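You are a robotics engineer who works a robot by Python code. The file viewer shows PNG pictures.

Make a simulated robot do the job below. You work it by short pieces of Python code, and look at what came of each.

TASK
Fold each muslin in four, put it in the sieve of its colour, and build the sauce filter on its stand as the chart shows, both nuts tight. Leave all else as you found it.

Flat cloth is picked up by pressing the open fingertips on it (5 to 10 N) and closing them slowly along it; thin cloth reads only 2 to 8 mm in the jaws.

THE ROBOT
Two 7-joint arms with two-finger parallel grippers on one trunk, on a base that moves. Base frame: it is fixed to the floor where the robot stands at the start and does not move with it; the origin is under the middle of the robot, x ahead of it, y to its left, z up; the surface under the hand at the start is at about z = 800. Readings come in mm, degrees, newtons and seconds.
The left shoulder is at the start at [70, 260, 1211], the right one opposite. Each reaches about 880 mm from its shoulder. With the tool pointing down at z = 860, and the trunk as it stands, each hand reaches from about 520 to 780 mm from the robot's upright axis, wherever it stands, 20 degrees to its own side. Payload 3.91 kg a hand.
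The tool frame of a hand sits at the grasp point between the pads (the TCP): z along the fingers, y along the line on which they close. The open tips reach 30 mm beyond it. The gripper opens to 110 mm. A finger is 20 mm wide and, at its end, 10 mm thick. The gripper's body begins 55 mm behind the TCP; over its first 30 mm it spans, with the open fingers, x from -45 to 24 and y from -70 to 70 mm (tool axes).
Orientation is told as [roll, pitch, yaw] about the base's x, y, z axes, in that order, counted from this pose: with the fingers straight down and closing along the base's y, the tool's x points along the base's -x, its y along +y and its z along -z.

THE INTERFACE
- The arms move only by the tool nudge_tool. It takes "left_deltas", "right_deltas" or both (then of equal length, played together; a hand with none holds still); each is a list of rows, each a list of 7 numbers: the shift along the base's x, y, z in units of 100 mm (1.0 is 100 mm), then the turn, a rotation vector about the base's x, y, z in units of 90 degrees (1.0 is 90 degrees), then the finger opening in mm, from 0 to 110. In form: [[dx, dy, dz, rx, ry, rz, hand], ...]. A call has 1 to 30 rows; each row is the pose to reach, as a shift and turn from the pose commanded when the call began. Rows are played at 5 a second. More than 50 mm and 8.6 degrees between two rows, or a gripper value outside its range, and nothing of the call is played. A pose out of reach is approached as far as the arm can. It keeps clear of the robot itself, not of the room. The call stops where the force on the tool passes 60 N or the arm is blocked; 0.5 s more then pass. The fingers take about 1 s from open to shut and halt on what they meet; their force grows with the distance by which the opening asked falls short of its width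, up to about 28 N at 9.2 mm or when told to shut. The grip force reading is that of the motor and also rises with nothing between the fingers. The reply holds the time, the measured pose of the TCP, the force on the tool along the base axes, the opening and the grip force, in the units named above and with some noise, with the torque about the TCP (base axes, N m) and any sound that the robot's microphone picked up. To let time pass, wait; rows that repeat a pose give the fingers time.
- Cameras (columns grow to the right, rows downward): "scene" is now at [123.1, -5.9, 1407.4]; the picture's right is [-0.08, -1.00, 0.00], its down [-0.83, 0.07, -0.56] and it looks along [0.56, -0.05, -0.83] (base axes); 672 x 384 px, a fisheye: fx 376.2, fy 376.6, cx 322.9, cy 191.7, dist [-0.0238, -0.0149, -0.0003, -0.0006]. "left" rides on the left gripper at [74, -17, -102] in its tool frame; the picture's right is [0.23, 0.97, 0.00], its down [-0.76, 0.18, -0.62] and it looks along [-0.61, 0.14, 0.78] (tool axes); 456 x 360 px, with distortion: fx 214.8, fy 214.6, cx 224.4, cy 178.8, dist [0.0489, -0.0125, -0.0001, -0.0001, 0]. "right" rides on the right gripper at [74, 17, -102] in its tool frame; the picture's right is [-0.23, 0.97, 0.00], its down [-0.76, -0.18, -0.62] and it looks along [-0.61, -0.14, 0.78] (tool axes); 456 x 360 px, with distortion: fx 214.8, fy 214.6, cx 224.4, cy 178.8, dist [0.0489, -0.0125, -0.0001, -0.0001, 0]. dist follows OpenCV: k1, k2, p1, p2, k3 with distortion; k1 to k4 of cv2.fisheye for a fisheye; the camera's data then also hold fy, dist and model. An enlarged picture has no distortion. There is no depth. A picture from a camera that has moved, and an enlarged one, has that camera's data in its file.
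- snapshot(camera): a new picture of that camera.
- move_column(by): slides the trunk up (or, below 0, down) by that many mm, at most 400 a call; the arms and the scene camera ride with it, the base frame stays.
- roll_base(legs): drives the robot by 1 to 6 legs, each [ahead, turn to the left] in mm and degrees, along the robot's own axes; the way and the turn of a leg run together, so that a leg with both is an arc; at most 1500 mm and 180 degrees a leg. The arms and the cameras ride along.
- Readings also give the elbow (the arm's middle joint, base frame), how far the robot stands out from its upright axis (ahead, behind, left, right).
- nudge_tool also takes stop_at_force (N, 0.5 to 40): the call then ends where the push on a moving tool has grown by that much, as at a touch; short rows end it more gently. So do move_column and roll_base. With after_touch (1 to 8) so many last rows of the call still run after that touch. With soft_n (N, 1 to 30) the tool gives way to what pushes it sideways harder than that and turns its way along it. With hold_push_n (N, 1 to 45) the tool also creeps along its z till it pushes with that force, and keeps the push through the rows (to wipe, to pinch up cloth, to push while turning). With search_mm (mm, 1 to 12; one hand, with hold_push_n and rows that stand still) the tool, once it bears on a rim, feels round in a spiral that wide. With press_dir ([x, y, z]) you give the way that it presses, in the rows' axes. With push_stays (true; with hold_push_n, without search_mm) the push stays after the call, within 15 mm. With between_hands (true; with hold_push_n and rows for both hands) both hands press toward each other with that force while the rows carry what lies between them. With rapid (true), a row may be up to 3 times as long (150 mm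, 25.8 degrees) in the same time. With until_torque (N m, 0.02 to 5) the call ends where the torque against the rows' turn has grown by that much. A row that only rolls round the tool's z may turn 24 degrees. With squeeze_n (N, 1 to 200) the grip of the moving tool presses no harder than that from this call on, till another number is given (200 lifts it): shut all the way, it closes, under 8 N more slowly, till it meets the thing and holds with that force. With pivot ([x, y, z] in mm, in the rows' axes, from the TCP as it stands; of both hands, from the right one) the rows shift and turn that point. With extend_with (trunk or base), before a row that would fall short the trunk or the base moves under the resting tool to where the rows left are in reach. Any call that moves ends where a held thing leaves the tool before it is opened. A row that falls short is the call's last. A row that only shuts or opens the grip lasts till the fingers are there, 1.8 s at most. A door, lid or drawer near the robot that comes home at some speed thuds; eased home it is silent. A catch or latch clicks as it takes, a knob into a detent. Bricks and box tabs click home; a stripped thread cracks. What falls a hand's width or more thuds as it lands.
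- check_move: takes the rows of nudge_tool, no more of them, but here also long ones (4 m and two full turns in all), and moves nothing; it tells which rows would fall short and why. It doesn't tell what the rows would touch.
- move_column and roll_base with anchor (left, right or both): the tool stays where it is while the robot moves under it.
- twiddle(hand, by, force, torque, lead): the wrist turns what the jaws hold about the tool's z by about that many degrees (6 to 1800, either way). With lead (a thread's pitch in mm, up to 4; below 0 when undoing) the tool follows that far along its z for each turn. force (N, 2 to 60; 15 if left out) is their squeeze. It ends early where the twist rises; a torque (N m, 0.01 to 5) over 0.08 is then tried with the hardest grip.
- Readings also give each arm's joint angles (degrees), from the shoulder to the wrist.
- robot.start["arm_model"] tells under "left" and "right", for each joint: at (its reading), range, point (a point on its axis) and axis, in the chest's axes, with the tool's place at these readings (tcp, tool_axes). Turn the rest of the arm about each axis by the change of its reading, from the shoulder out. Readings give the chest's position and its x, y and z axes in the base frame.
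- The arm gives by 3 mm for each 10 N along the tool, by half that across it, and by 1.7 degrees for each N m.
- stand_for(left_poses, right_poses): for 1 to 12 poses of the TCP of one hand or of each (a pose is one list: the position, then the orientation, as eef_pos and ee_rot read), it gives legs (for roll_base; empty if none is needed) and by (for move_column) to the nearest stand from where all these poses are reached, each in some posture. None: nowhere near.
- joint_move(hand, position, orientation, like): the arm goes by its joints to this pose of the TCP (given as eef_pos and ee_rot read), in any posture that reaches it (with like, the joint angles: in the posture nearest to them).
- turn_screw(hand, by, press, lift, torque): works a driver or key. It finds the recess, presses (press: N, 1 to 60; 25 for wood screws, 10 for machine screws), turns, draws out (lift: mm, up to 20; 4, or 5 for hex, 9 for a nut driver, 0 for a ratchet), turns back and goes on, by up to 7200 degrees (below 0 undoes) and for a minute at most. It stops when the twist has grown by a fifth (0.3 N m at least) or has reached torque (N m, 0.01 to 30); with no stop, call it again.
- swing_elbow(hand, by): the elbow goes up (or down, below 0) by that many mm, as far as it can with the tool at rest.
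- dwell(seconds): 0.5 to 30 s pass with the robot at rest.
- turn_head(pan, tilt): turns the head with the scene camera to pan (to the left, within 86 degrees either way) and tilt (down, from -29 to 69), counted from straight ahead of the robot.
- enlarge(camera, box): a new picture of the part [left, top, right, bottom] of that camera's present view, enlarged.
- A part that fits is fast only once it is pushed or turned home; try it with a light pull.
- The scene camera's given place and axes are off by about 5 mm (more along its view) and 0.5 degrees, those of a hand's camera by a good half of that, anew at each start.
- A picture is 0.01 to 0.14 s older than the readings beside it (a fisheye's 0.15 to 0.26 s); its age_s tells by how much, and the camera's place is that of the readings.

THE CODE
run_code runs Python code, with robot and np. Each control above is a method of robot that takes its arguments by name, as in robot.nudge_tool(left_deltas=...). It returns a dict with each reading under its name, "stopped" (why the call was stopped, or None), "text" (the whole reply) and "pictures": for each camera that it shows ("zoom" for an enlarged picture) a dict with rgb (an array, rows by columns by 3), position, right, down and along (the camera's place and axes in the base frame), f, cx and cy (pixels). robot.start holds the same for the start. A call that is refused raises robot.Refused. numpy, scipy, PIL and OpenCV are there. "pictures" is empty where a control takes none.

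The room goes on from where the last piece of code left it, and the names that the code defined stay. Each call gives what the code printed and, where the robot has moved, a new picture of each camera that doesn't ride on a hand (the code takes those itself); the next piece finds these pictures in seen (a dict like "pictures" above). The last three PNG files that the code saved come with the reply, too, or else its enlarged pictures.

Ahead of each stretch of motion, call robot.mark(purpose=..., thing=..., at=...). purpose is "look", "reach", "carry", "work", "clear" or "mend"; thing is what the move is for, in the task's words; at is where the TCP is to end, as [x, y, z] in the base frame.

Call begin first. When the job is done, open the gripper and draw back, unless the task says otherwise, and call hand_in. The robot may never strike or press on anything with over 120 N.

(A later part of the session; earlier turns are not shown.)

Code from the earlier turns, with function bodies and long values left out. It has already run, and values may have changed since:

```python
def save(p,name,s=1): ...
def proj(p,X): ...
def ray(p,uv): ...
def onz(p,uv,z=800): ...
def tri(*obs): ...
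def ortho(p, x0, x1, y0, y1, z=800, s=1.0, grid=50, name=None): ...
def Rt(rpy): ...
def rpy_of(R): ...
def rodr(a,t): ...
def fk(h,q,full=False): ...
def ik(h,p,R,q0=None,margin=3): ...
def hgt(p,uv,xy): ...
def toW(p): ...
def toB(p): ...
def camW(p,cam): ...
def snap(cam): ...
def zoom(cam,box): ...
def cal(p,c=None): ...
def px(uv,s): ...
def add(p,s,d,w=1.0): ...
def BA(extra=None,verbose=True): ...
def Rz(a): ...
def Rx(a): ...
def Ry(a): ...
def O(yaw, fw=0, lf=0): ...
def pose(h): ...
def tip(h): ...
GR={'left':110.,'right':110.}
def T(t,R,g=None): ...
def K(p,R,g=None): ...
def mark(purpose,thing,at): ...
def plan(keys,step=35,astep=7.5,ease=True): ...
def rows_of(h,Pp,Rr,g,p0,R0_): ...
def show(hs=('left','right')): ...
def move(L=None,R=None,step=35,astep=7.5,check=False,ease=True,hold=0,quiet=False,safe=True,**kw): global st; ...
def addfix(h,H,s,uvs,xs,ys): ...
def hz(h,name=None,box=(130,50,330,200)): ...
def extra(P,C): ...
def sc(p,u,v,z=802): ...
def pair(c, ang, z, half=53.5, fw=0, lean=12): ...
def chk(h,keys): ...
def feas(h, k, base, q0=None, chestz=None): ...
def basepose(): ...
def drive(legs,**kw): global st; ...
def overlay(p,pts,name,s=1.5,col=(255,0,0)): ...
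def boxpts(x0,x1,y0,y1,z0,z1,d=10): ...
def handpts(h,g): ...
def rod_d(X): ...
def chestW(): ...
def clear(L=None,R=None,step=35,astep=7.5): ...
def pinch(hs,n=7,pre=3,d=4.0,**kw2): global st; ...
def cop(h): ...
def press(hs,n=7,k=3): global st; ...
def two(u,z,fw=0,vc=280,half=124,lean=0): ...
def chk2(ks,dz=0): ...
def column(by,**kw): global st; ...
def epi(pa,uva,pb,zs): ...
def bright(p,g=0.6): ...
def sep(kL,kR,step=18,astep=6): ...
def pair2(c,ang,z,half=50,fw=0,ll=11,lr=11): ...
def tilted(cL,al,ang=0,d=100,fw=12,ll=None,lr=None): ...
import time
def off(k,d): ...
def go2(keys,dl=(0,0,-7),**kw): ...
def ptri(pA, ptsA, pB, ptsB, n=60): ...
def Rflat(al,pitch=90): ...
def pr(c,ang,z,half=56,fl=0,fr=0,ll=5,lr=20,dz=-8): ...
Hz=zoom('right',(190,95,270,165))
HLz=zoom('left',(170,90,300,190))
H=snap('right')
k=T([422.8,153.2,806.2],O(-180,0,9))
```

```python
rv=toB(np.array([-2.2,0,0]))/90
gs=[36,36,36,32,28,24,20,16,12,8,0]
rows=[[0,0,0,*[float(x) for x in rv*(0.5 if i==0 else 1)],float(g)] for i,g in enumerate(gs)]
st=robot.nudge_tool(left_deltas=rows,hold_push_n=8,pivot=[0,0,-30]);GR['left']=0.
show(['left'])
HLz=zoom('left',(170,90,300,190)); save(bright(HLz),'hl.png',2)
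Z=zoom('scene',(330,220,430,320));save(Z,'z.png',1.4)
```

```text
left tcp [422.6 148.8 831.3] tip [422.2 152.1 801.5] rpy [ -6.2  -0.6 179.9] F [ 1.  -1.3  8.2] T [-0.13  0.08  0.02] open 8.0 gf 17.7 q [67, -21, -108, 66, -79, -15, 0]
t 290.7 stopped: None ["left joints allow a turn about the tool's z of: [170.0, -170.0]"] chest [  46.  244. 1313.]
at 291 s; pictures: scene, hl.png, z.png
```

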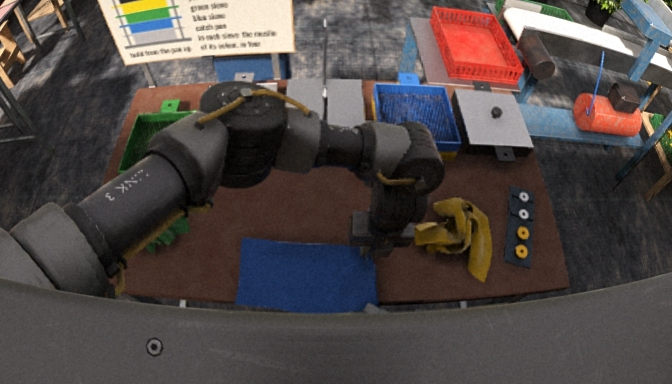

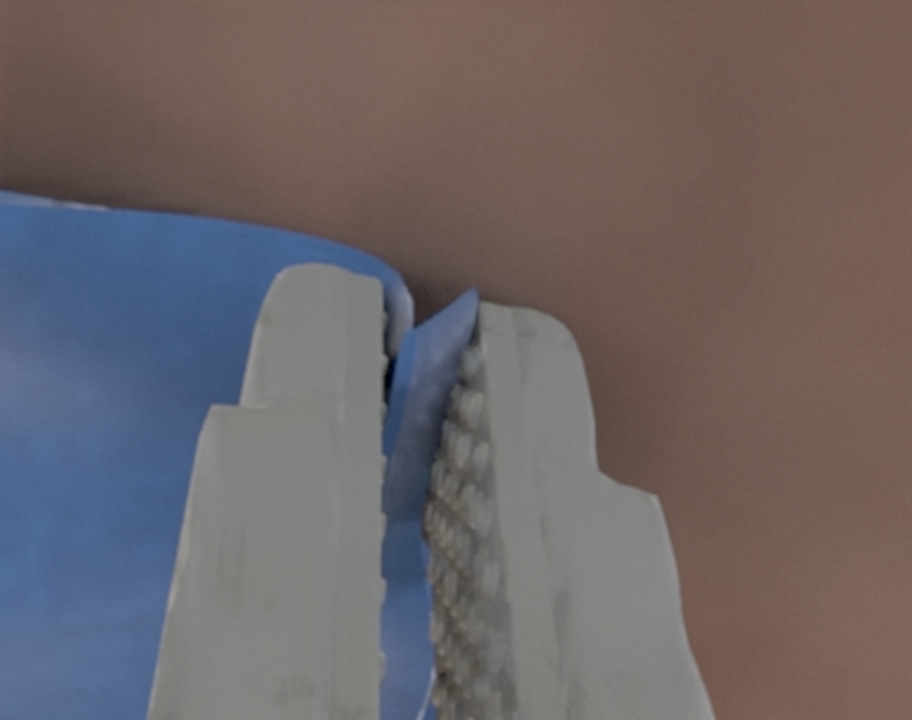

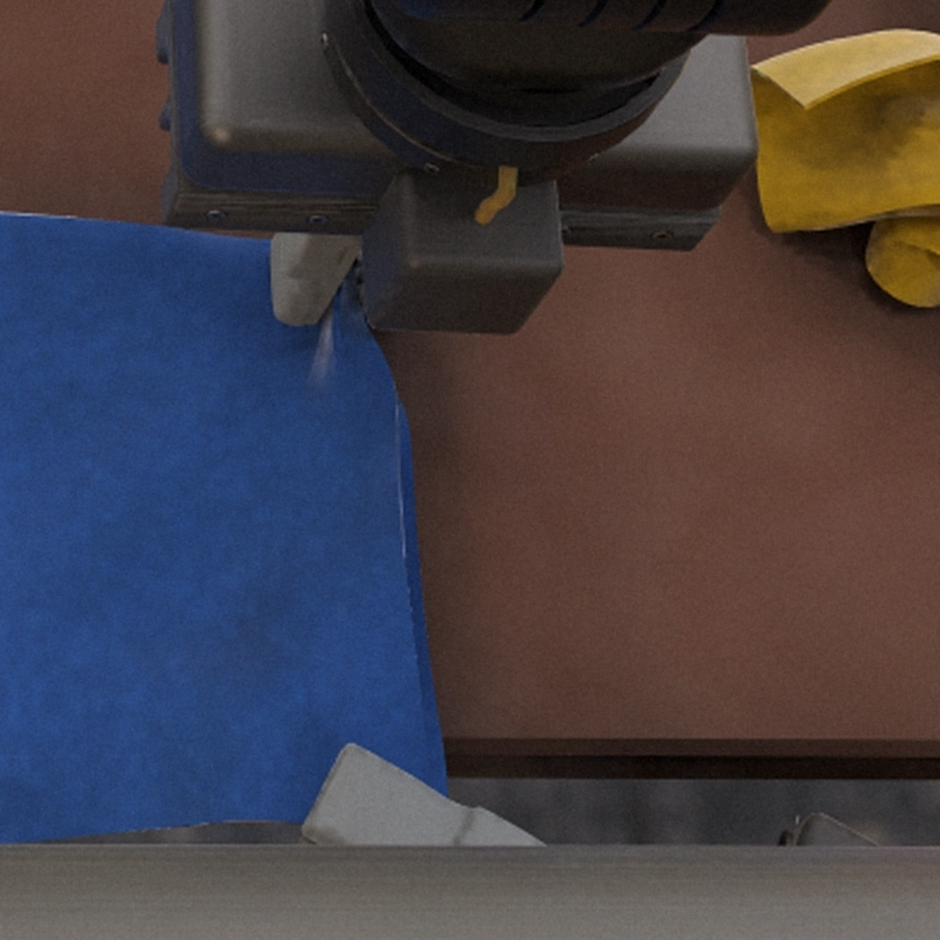

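```python
mark('work','blue muslin: lift the strip by its short end',[370,170,865])
k=pr([366,170],-90,848,56,-5,-80,2,30,-4)
move(L=[k[0]],R=[k[1]],step=12)
HLz=zoom('left',(130,60,330,200)); save(bright(HLz),'hl.png',2)
Hz=zoom('right',(130,50,310,190)); save(bright(Hz),'hz.png',2)
Z=zoom('scene',(225,200,405,320));save(Z,'z.png',1.4)
```

```text
left tcp [424.  168.5 871.3] tip [423.1 171.2 841.4] rpy [  -5.2   -1.6 -179.6] F [ 0.  -0.1 -0.5] T [0.01 0.08 0.01] open 7.6 gf 16.6 q [76, -18, -111, 80, -76, -8, 9]
right tcp [295.4 144.  852.8] tip [310.5 169.6 848.3] rpy [ 81.4  -5.2 -29.8] F [1.1 2.7 1. ] T [-0.16  0.09 -0.11] open 2.5 gf 28.0 q [14, 47, -102, 111, 38, 10, 105]
t 292.2 stopped: None ["left joints allow a turn about the tool's z of: [190.0, -160.0]", "right joints allow a turn about the tool's z of: [70.0, -280.0]"] chest [  47.  244. 1312.]
at 292 s; pictures: scene, hl.png, hz.png, z.png
```

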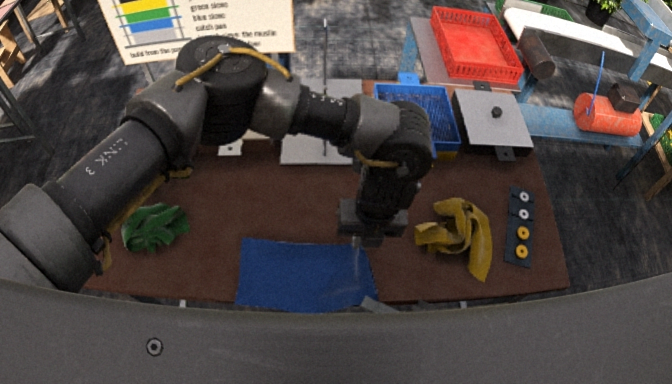

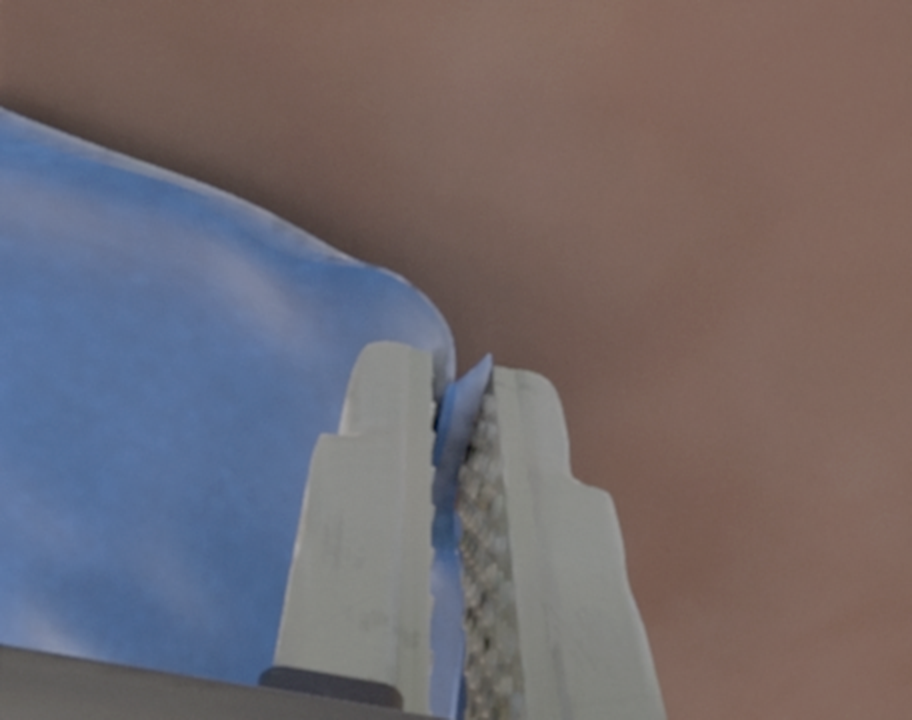

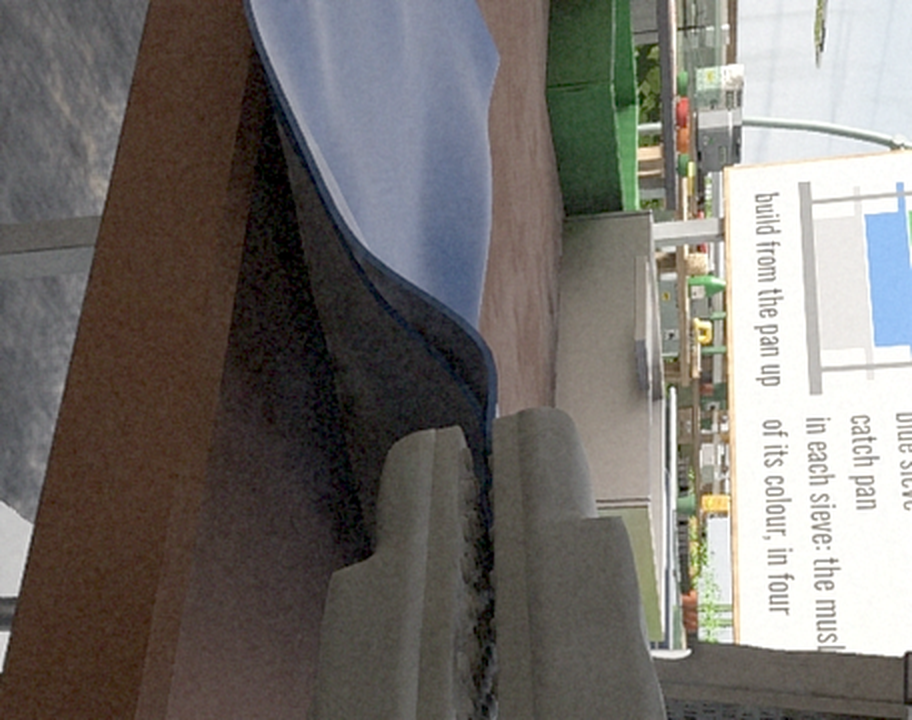

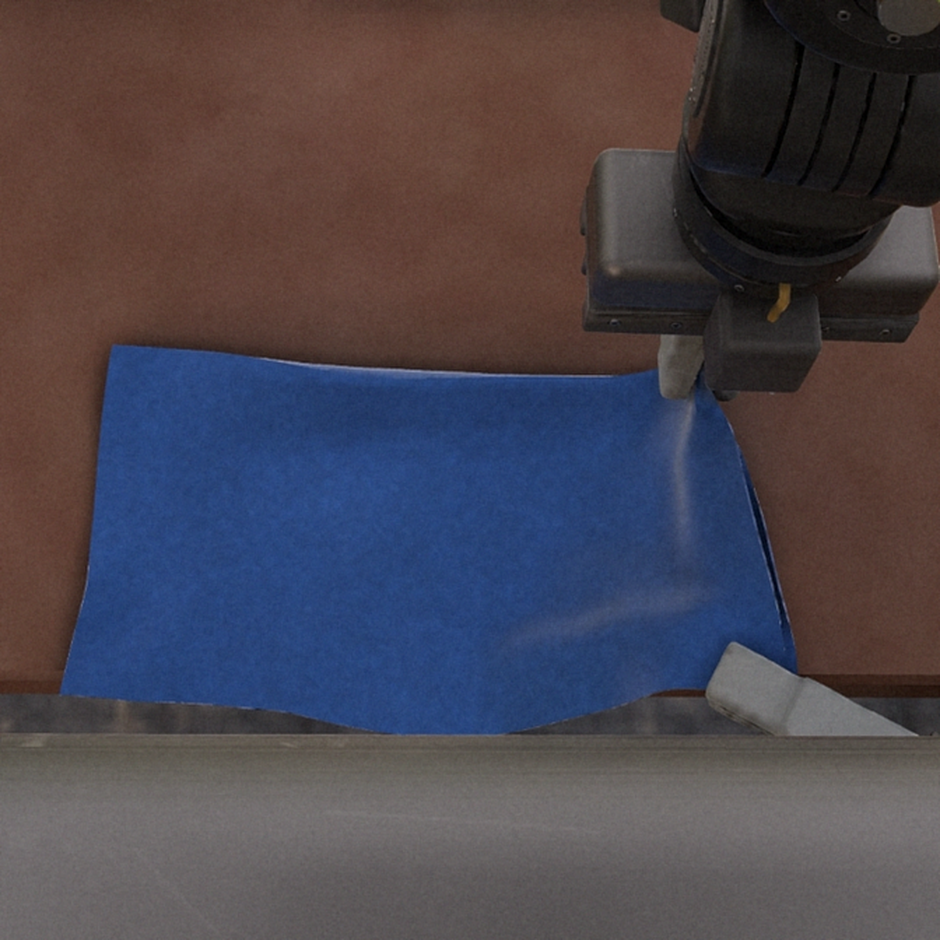

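```python
lift=[pr([395,198],-72,910,56,-8,-62,4,28),pr([435,225],-50,985,56,-8,-42,5,25,-10),pr([475,230],-26,1062,56,-4,-22,5,22,-10),pr([505,220],-3,1120,56,0,-6,dz=-10),pr([522,210],18,1148,dz=-10)]
mark('carry','blue muslin: lift the strip',[522,210,1175])
sep([k[0] for k in lift],[k[1] for k in lift],26,7)
move(L=[k[0] for k in lift],R=[k[1] for k in lift],step=26,astep=7)
time.sleep(1.5)
H=snap('right'); save(bright(H),'h.png',2)
HL=snap('left'); save(bright(HL),'hl.png',2)
Z=zoom('scene',(260,70,420,260));save(Z,'z.png',1.4)
```

```text
[113, 113, 112, 112, 112, 112, 112, 112, 112, 113, 113, 114, 114, 113, 111, 110, 111, 112, 113, 112, 112, 112]
left tcp [ 503.8  266.4 1168. ] tip [ 504.6  263.9 1138.1] rpy [ -0.   -5.1 -71.9] F [ 0.3  0.2 -0.7] T [-0.05  0.07 -0.04] open 4.2 gf 27.7 q [116, 7, -102, 107, -69, 20, 120]
right tcp [ 542.1  148.1 1175.9] tip [ 539.1  157.8 1147.7] rpy [-1.000e-01 -1.970e+01  1.078e+02] F [-0.   0.4  0. ] T [-0.04  0.01 -0.02] open 2.5 gf 27.1 q [115, 25, -107, 105, -59, 29, 69]
t 297.1 stopped: None ["left joints allow a turn about the tool's z of: [300.0, -50.0]", "right joints allow a turn about the tool's z of: [100.0, -250.0]"] chest [  47.  244. 1312.]
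at 298 s; pictures: scene, h.png, hl.png, z.png
```

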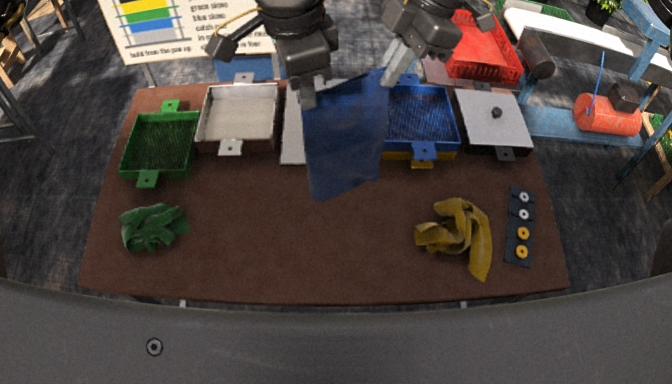

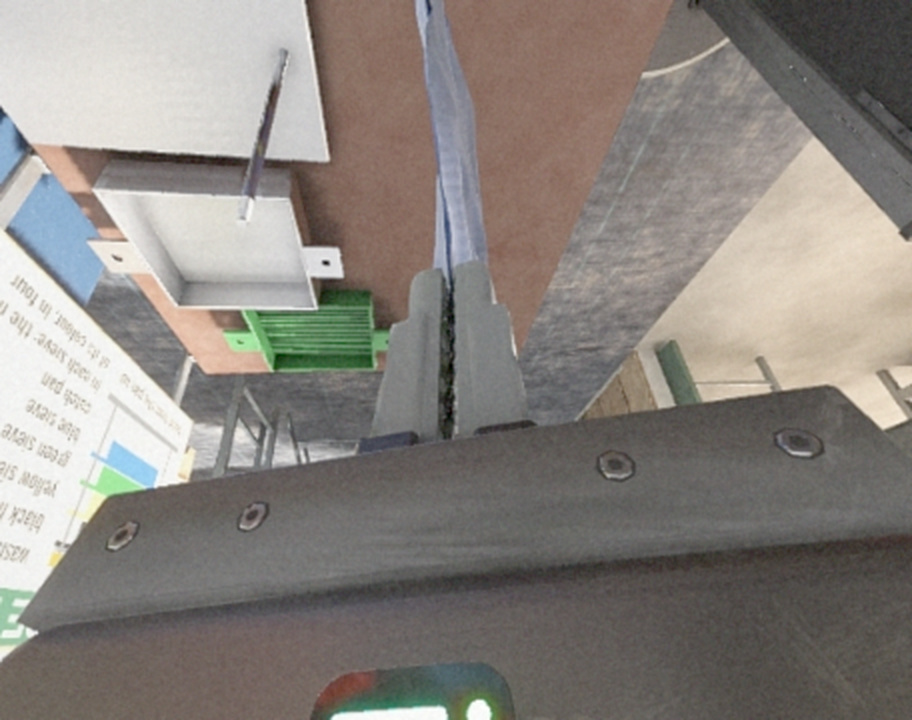

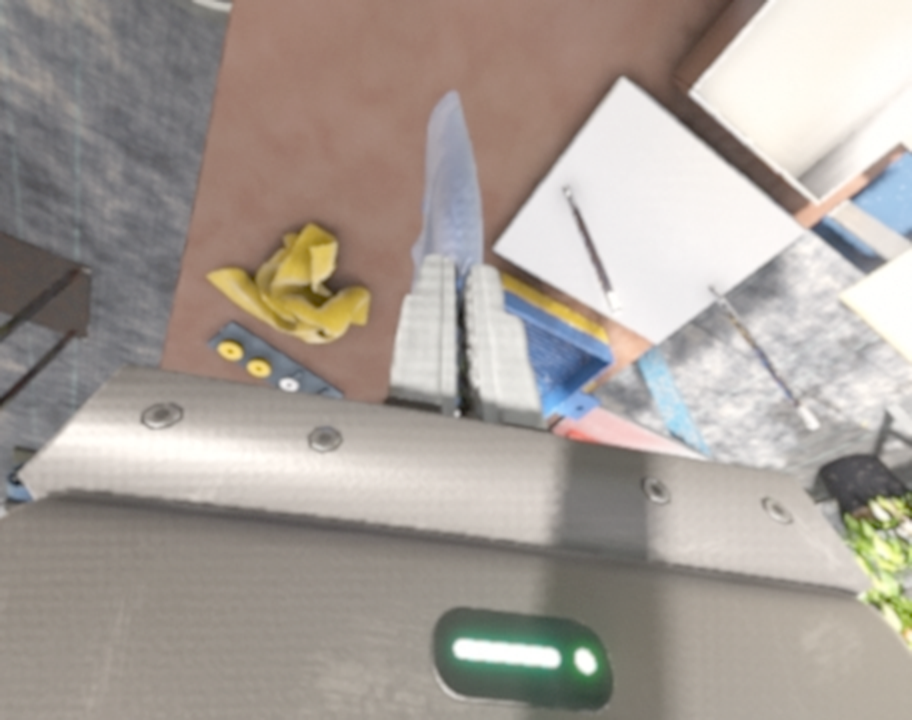

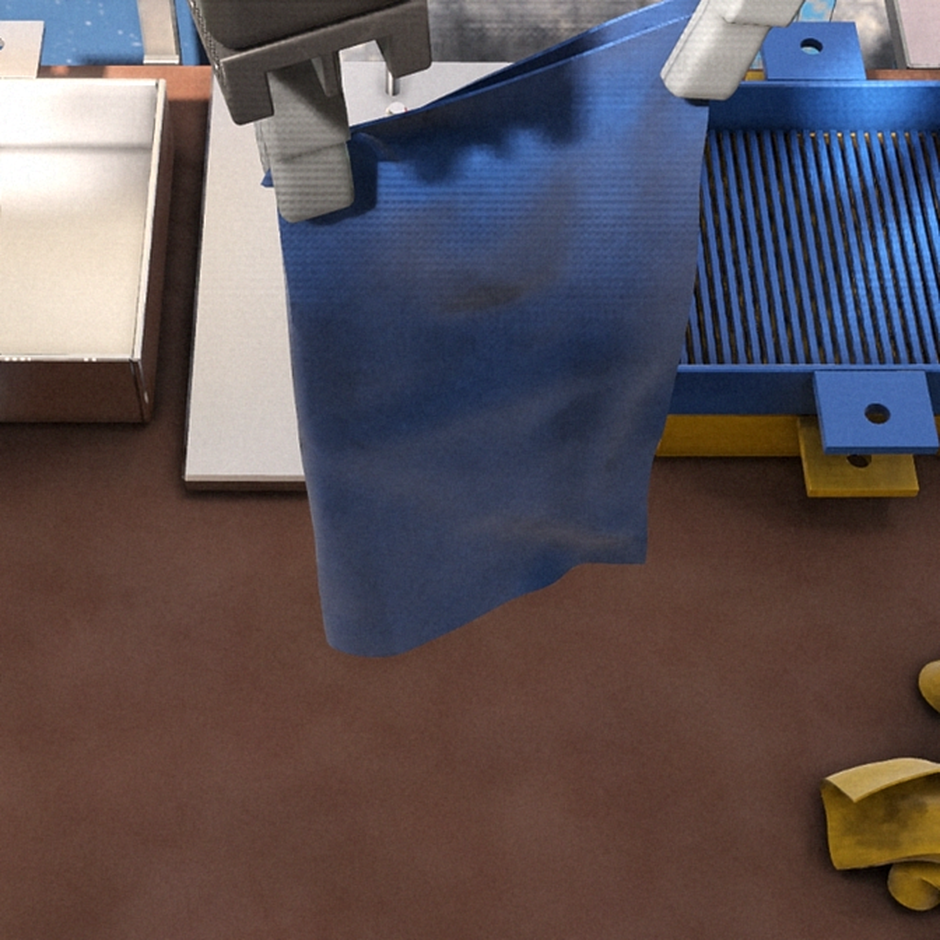

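```python
print(tri((cal(Z),px((332,645),1.4)),(cal(HL),px((452,92),2))))
# plane of the strip
def onplane(p,uv,p0,n):
    o,d=ray(p,uv);return o+d*((np.array(p0)-o)@n)/(d@n)
nn=Rz(18)@[1,0,0]
for q in [(646,564),(580,565),(480,620),(390,656),(332,645),(284,220),(707,100)]: print(onplane(cal(Z),px(q,1.4),[522,210,0],nn).round(1))
def rel(k,b,b0=None):
    # key given in W for the base at b -> same key as seen from the present base
    b0=basepose() if b0 is None else b0
    Z_=Rz(b0[2]-b[2]);return (Z_@(k[0]-[b[0],b[1],0])+[b0[0],b0[1],0],Z_@k[1],k[2])
B1=(169,223,-20)
lay=[pr([672,26],0,1140,dz=-10),pr([675,26],0,1090,dz=-10),pr([720,26],0,1040,dz=-10),pr([775,26],0,995,fl=8,fr=8,dz=-10),pr([812,26],0,965,fl=14,fr=14,dz=-10),pr([770,26],0,950,fl=14,fr=14,dz=-10),pr([720,26],0,900,fl=14,fr=14,dz=-8),pr([695,26],0,852,fl=18,fr=18,dz=0),pr([675,26],0,852,fl=18,fr=18,dz=0)]
print(chk2([(rel(a,B1),rel(b,B1)) for a,b in lay]))
for a,b in lay:
    XL=handpts('left',18)@a[1].T+a[0];XR=handpts('right',18)@b[1].T+b[0];print(round(rod_d(XL)),round(XR[XR[:,1]<-60,2].min()),end=' | ')
```

```text
(array([497.8, 262.3, 886.2]), [0.2, 0.2])
[547.9 130.4 867.9]
[538.1 160.3 882.7]
[525.  200.9 859.7]
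[512.6 238.8 850.3]
[504.9 262.6 873.6]
[ 502.5  270.1 1126.8]
[ 542.3  147.5 1134.6]
every row is in reach
175 1191 | 151 1141 | 115 1091 | 95 1042 | 103 1008 | 66 993 | 41 943 | 41 892 | 43 892 |
at 298 s; pictures: scene
```

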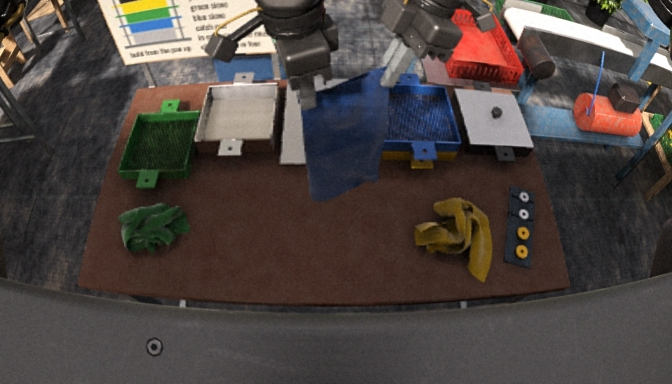

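```python
mark('carry','blue muslin to the blue sieve',[604,30,1175])
drive([[125,-20]]);show()
time.sleep(1.8)
S=snap('scene');save(S,'s.png',2)
H=snap('right'); save(bright(H),'h.png',2)
HL=snap('left'); save(bright(HL),'hl.png',2)
```

```text
base [166.3 225.3 -19.7] None
left tcp [ 602.7   90.3 1167.8] tip [ 602.7   87.7 1137.9] rpy [  0.2  -5.1 -92.2] F [ 0.4 -0.3 -0.1] T [0.01 0.07 0.04] open 4.2 gf 28.1 q [116, 7, -102, 108, -69, 20, 120]
right tcp [ 598.6  -34.  1176.1] tip [ 599.1  -23.8 1147.9] rpy [ -0.3 -19.9  88. ] F [0.2 0.5 0.2] T [-0.05  0.03  0.04] open 2.5 gf 27.6 q [115, 25, -107, 105, -58, 29, 69]
t 299.8 stopped: None [] chest [ 165.  225. 1312.]
at 301 s; pictures: scene, s.png, h.png, hl.png
```

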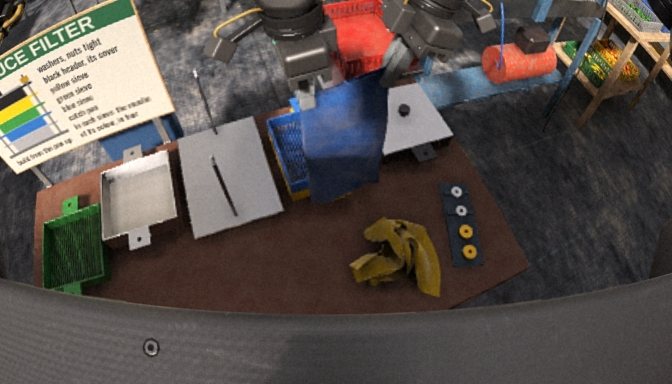

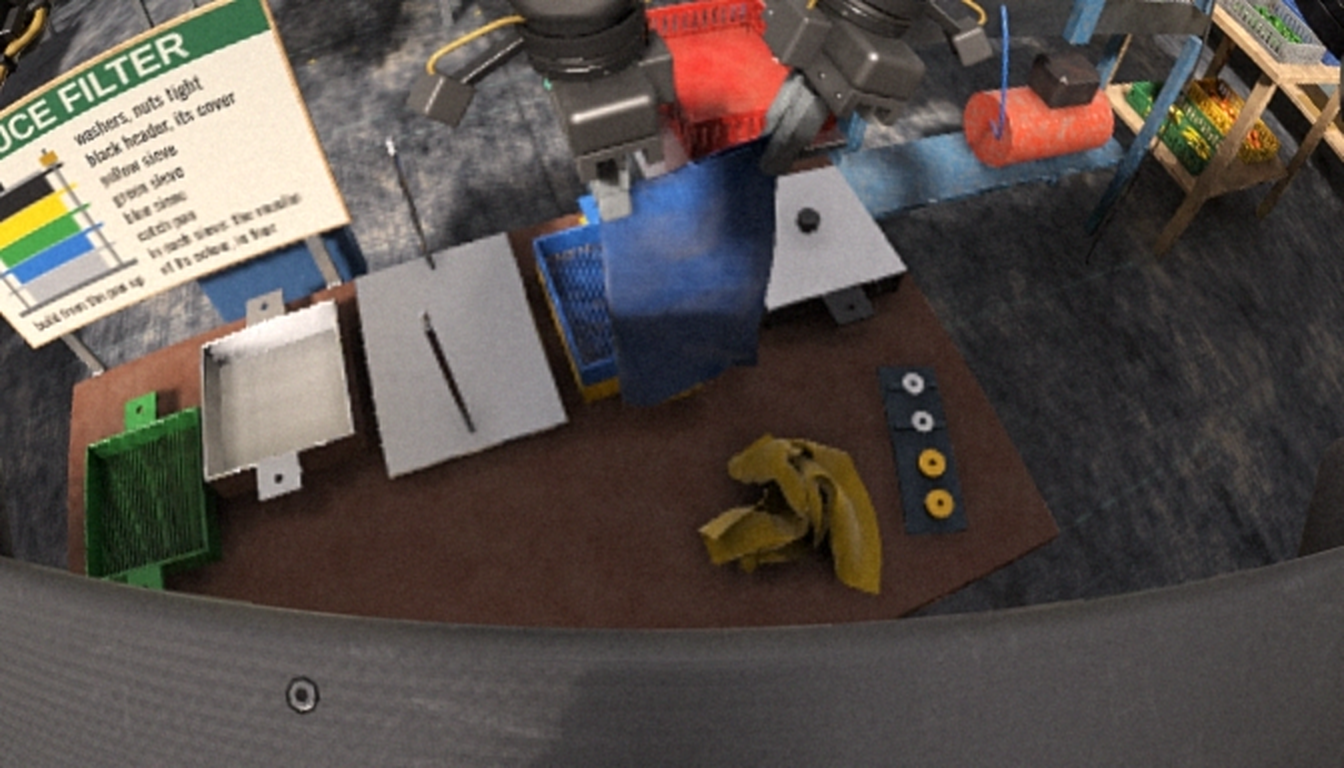

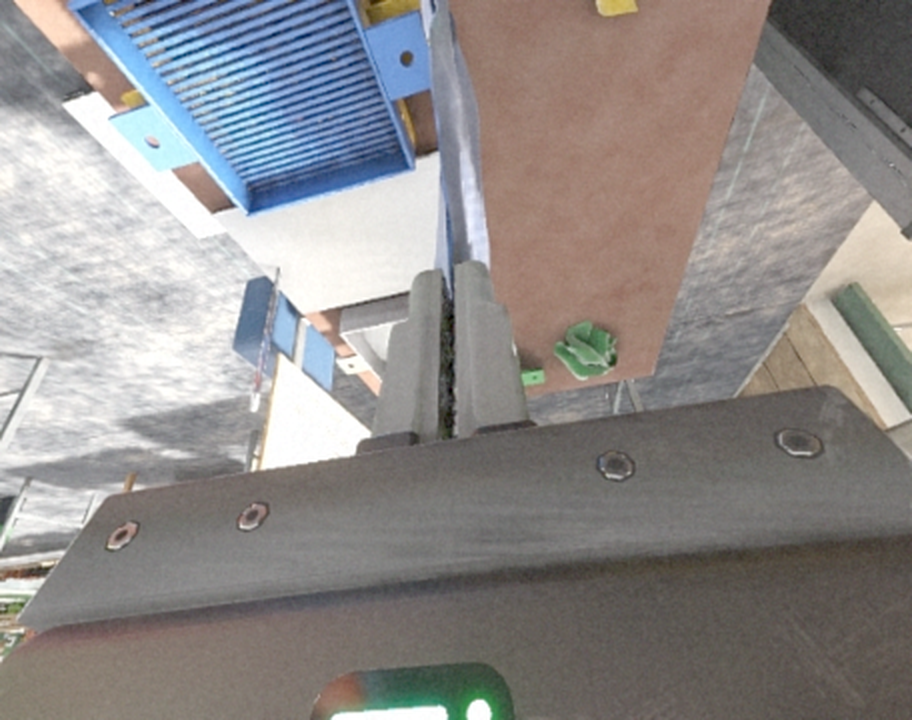

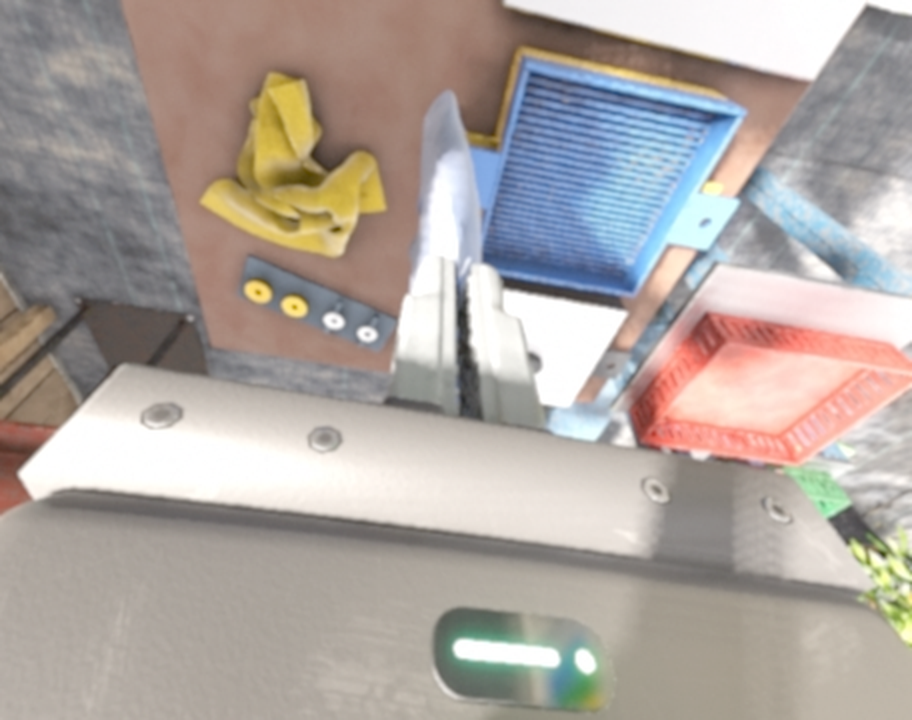

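```python
print(onz(cal(H),px((406,58),2),869).round(1),tri((cal(H),px((152,142),2)),(cal(HL),px((706,222),2))))
for q in [(523,57),(742,112),(636,294)]: print(onz(cal(HL),px(q,2),869).round(1))
ks=[pr([645,35],0,1150,dz=-10),pr([676,36],0,1138,dz=-10),pr([680,36],0,1108,dz=-10)]
mark('carry','blue muslin into the blue sieve',[680,36,1135])
move(L=[k[0] for k in ks],R=[k[1] for k in ks],step=[16,11,11])
time.sleep(1.2)
H=snap('right'); save(bright(H),'h.png',2)
HLz=zoom('left',(170,10,340,150)); save(HLz,'hl.png',2)
Z=zoom('scene',(260,60,420,220));save(Z,'z.png',1.4)
```

```text
[627.7  22.9 869. ] (array([856.8,  25. , 870.5]), [0.5, 0.5])
[645.5 116.6 869. ]
[828.6 113.8 869. ]
[834.1 -65.4 869. ]
left tcp [ 680.2   93.7 1127.8] tip [ 680.2   91.  1097.9] rpy [  0.   -5.1 -90. ] F [ 0.7  0.1 -0.3] T [-0.05  0.11  0.03] open 4.2 gf 28.5 q [111, 9, -108, 94, -69, 18, 107]
right tcp [ 680.3  -30.6 1135.9] tip [ 680.4  -20.3 1107.7] rpy [ -0.1 -20.   89.7] F [-0.1  0.6  0. ] T [-0.09  0.    0.03] open 2.5 gf 27.6 q [110, 14, -112, 83, -58, 33, 56]
t 303.4 stopped: None ["left joints allow a turn about the tool's z of: [290.0, -70.0]", "right joints allow a turn about the tool's z of: [120.0, -250.0]"] chest [ 166.  225. 1312.]
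at 304 s; pictures: scene, h.png, hl.png, z.png
```

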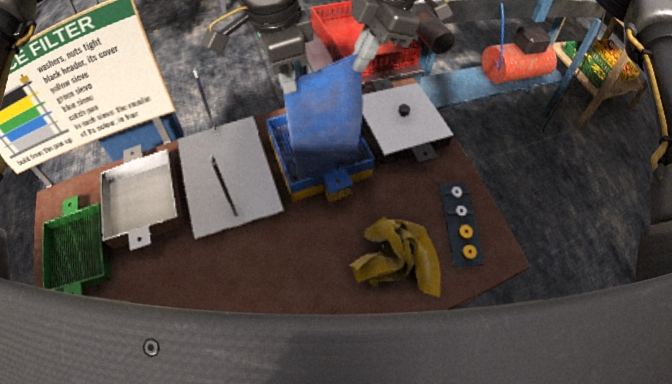

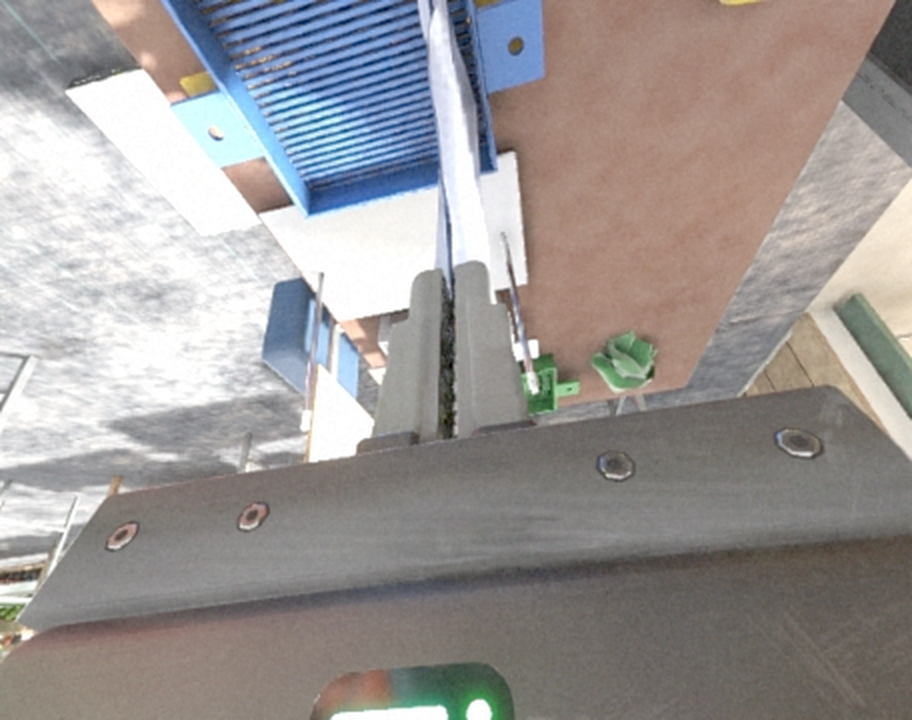

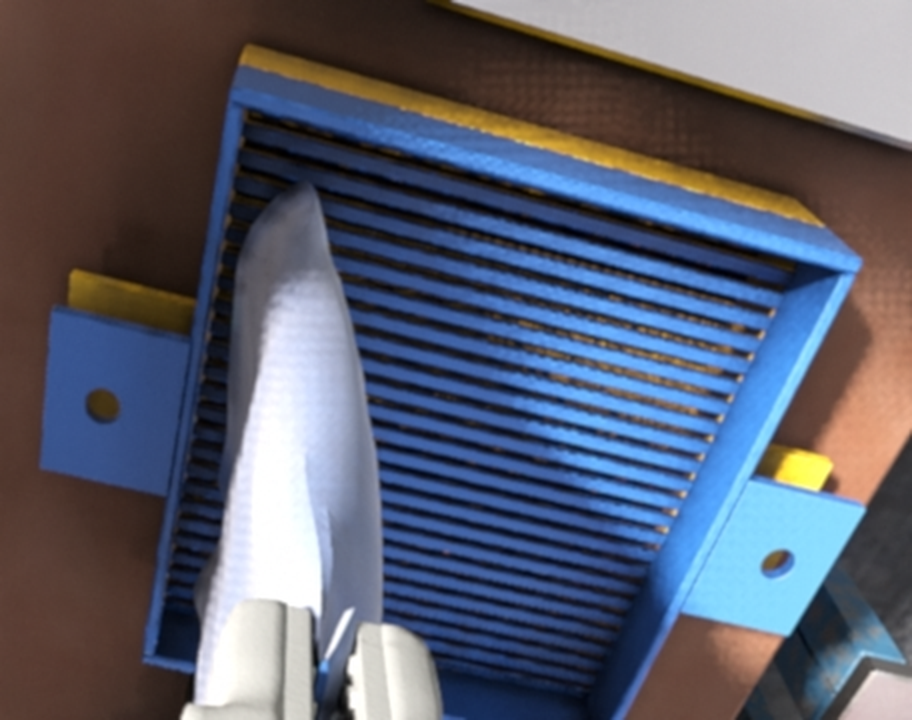

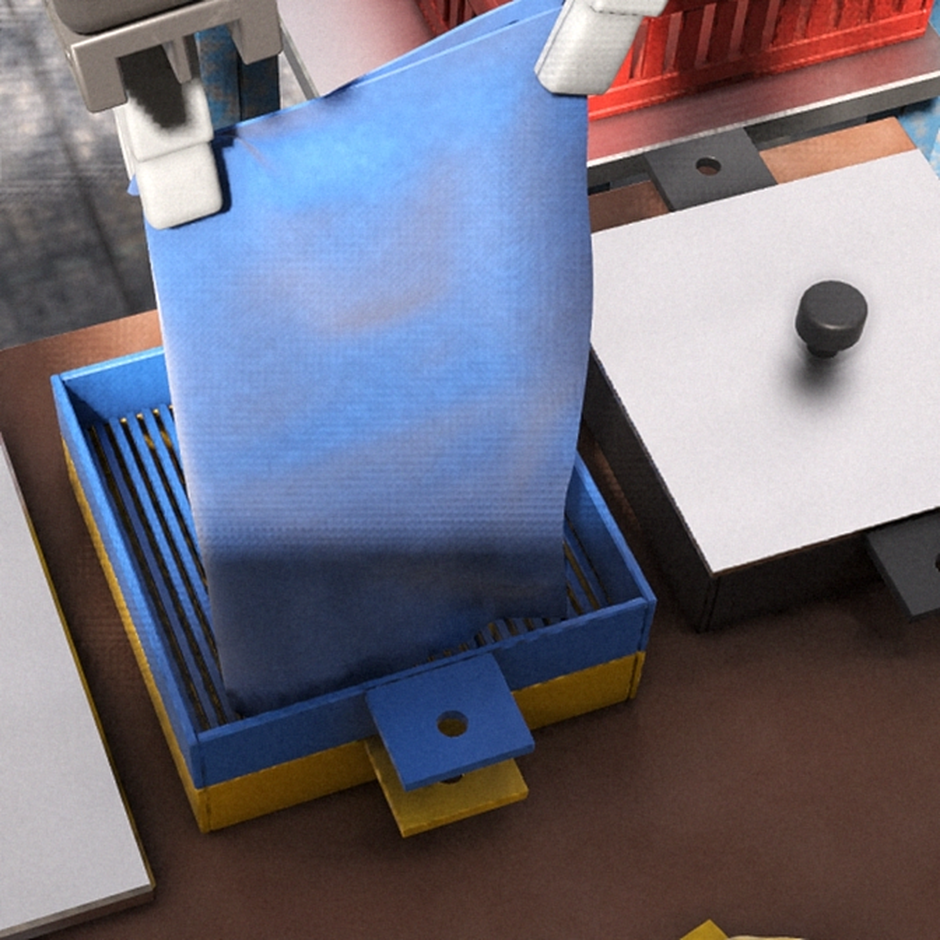

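```python
ks=[pr([692,36],0,1092,dz=-10),pr([715,36],0,1066,dz=-10),pr([748,36],0,1030,fl=4,fr=4,dz=-10),pr([785,36],0,992,fl=10,fr=10,dz=-10),pr([808,36],0,962,fl=14,fr=14,dz=-10)]
mark('work','blue muslin: second fold in the sieve',[800,36,985])
clear(L=[k[0] for k in ks],R=[k[1] for k in ks])
move(L=[k[0] for k in ks],R=[k[1] for k in ks],step=[11,15,18,18,16])
time.sleep(.4)
H=snap('right'); save(bright(H),'h.png',2)
HL=snap('left'); save(HL,'hl.png',2)
Z=zoom('scene',(260,80,400,220));save(Z,'z.png',1.4)
```

```text
left rod-hand 93 (row 5) rod-arm 186 (row 6) zmin 949 ikerr 0.0 [  97.    4. -123.   73.  -56.    1.   91.]
right rod-hand 251 (row 6) rod-arm 321 (row 6) zmin 956 ikerr 0.0 [  92.    2. -122.   51.  -40.   28.   42.]
left tcp [800.9  94.8 980.6] tip [808.1  92.1 951.6] rpy [ 14.1  -4.9 -91.1] F [ 0.5 -0.8 -0.3] T [-0.02  0.09  0.01] open 4.2 gf 27.5 q [97, 4, -123, 74, -55, 2, 91]
right tcp [800.8 -30.6 989.6] tip [807.5 -20.4 962.2] rpy [-14.6 -19.3  95. ] F [0.  1.5 0.2] T [-0.1   0.04 -0.01] open 2.5 gf 27.8 q [91, 2, -120, 50, -42, 28, 40]
t 307.2 stopped: None ["left joints allow a turn about the tool's z of: [270.0, -100.0]", "right joints allow a turn about the tool's z of: [180.0, -230.0]"] chest [ 165.  225. 1312.]
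at 307 s; pictures: scene, h.png, hl.png, z.png
```

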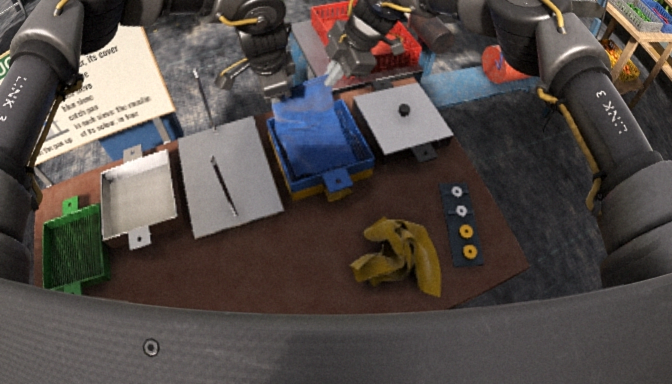

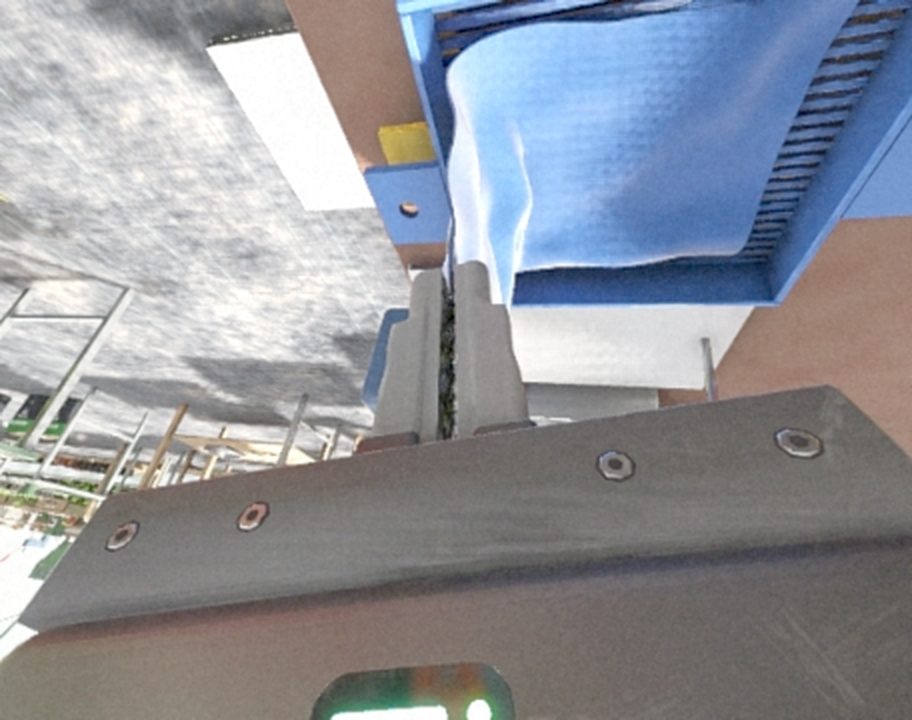

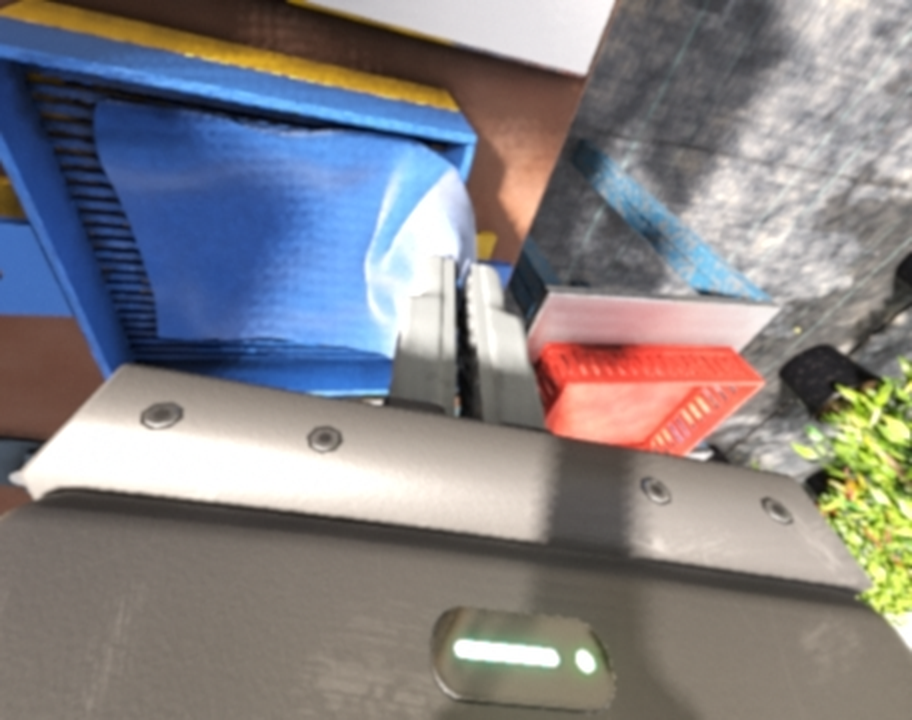

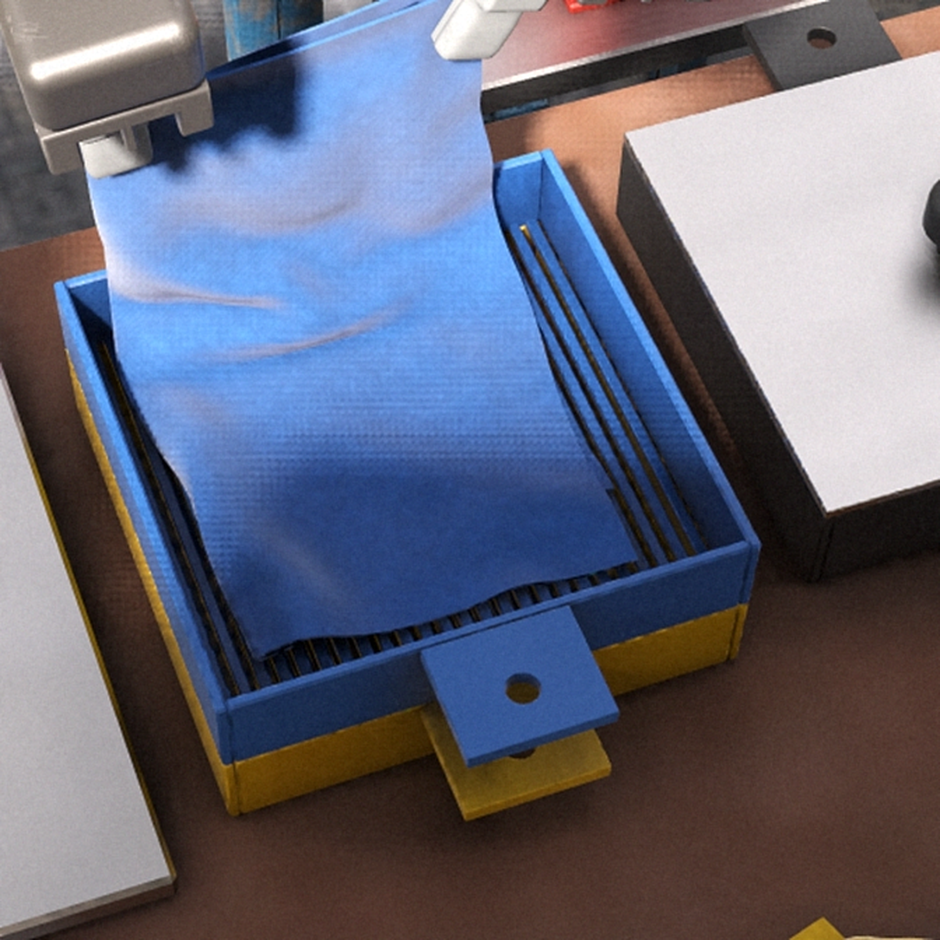

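```python
print(tri((cal(Z),px((260,657),1.4)),(cal(HL),px((97,101),2))),tri((cal(Z),px((638,561),1.4)),(cal(HL),px((157,337),2))))
for q in [(260,657),(320,637),(450,612),(530,582),(638,561),(560,390)]: print(onz(cal(Z),px(q,1.4),842).round(1))
for q in [(218,703),(758,543),(55,283),(548,151)]: print('rim',onz(cal(Z),px(q,1.4),869).round(1))
```

```text
(array([678. ,  93.4, 846.6]), [1.0, 1.0]) (array([672.1, -36.8, 846.8]), [0.1, 0.1])
[681.2  91.8 842. ]
[682.  71. 842.]
[676.9  27.6 842. ]
[679.2  -1.4 842. ]
[675.  -38.3 842. ]
[751.1 -40.1 842. ]
rim [652.6 112.9 869. ]
rim [651.9 -68.2 869. ]
rim [833.2 115.5 869. ]
rim [833.6 -66.3 869. ]
at 307 s; pictures: none, as the robot has not moved
```

```python
ks=[pr([785,34],0,948,fl=12,fr=12,dz=-9),pr([748,33],-1,918,fl=10,fr=10,dz=-8),pr([716,32],-3,882,fl=8,fr=8,dz=-4),pr([703,31],-5,855,fl=8,fr=8,dz=0)]
mark('work','blue muslin: second fold in the sieve',[699,31,884])
clear(L=[k[0] for k in ks],R=[k[1] for k in ks])
move(L=[k[0] for k in ks],R=[k[1] for k in ks],step=[16,18,15,10])
time.sleep(.4)
H=snap('right'); save(H,'h.png',2)
HL=snap('left'); save(HL,'hl.png',2)
Z=zoom('scene',(260,80,400,220));save(Z,'z.png',1.4)
```

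```text
left rod-hand 31 (row 5) rod-arm 104 (row 5) zmin 853 ikerr 0.0 [  88.    3. -124.   81.  -51.   -6.   94.]
right rod-hand 239 (row 5) rod-arm 296 (row 5) zmin 850 ikerr 0.0 [  83.   13. -119.   73.  -39.    9.   48.]
left tcp [703.5  90.2 885. ] tip [707.4  87.3 855.4] rpy [  8.   -4.8 -95.7] F [ 0.5 -0.2 -0.5] T [0.   0.05 0.05] open 4.2 gf 28.4 q [88, 3, -124, 81, -52, -6, 94]
right tcp [693.8 -33.7 883.5] tip [698.5 -23.7 855.6] rpy [ -8.6 -19.9  88.5] F [-0.1  1.1  2.4] T [-0.09  0.03  0.02] open 2.5 gf 28.2 q [83, 13, -120, 73, -38, 10, 48]
t 310.1 stopped: None ["left joints allow a turn about the tool's z of: [280.0, -90.0]", "right joints allow a turn about the tool's z of: [160.0, -240.0]"] chest [ 165.  225. 1311.]
at 310 s; pictures: scene, h.png, hl.png, z.png
```

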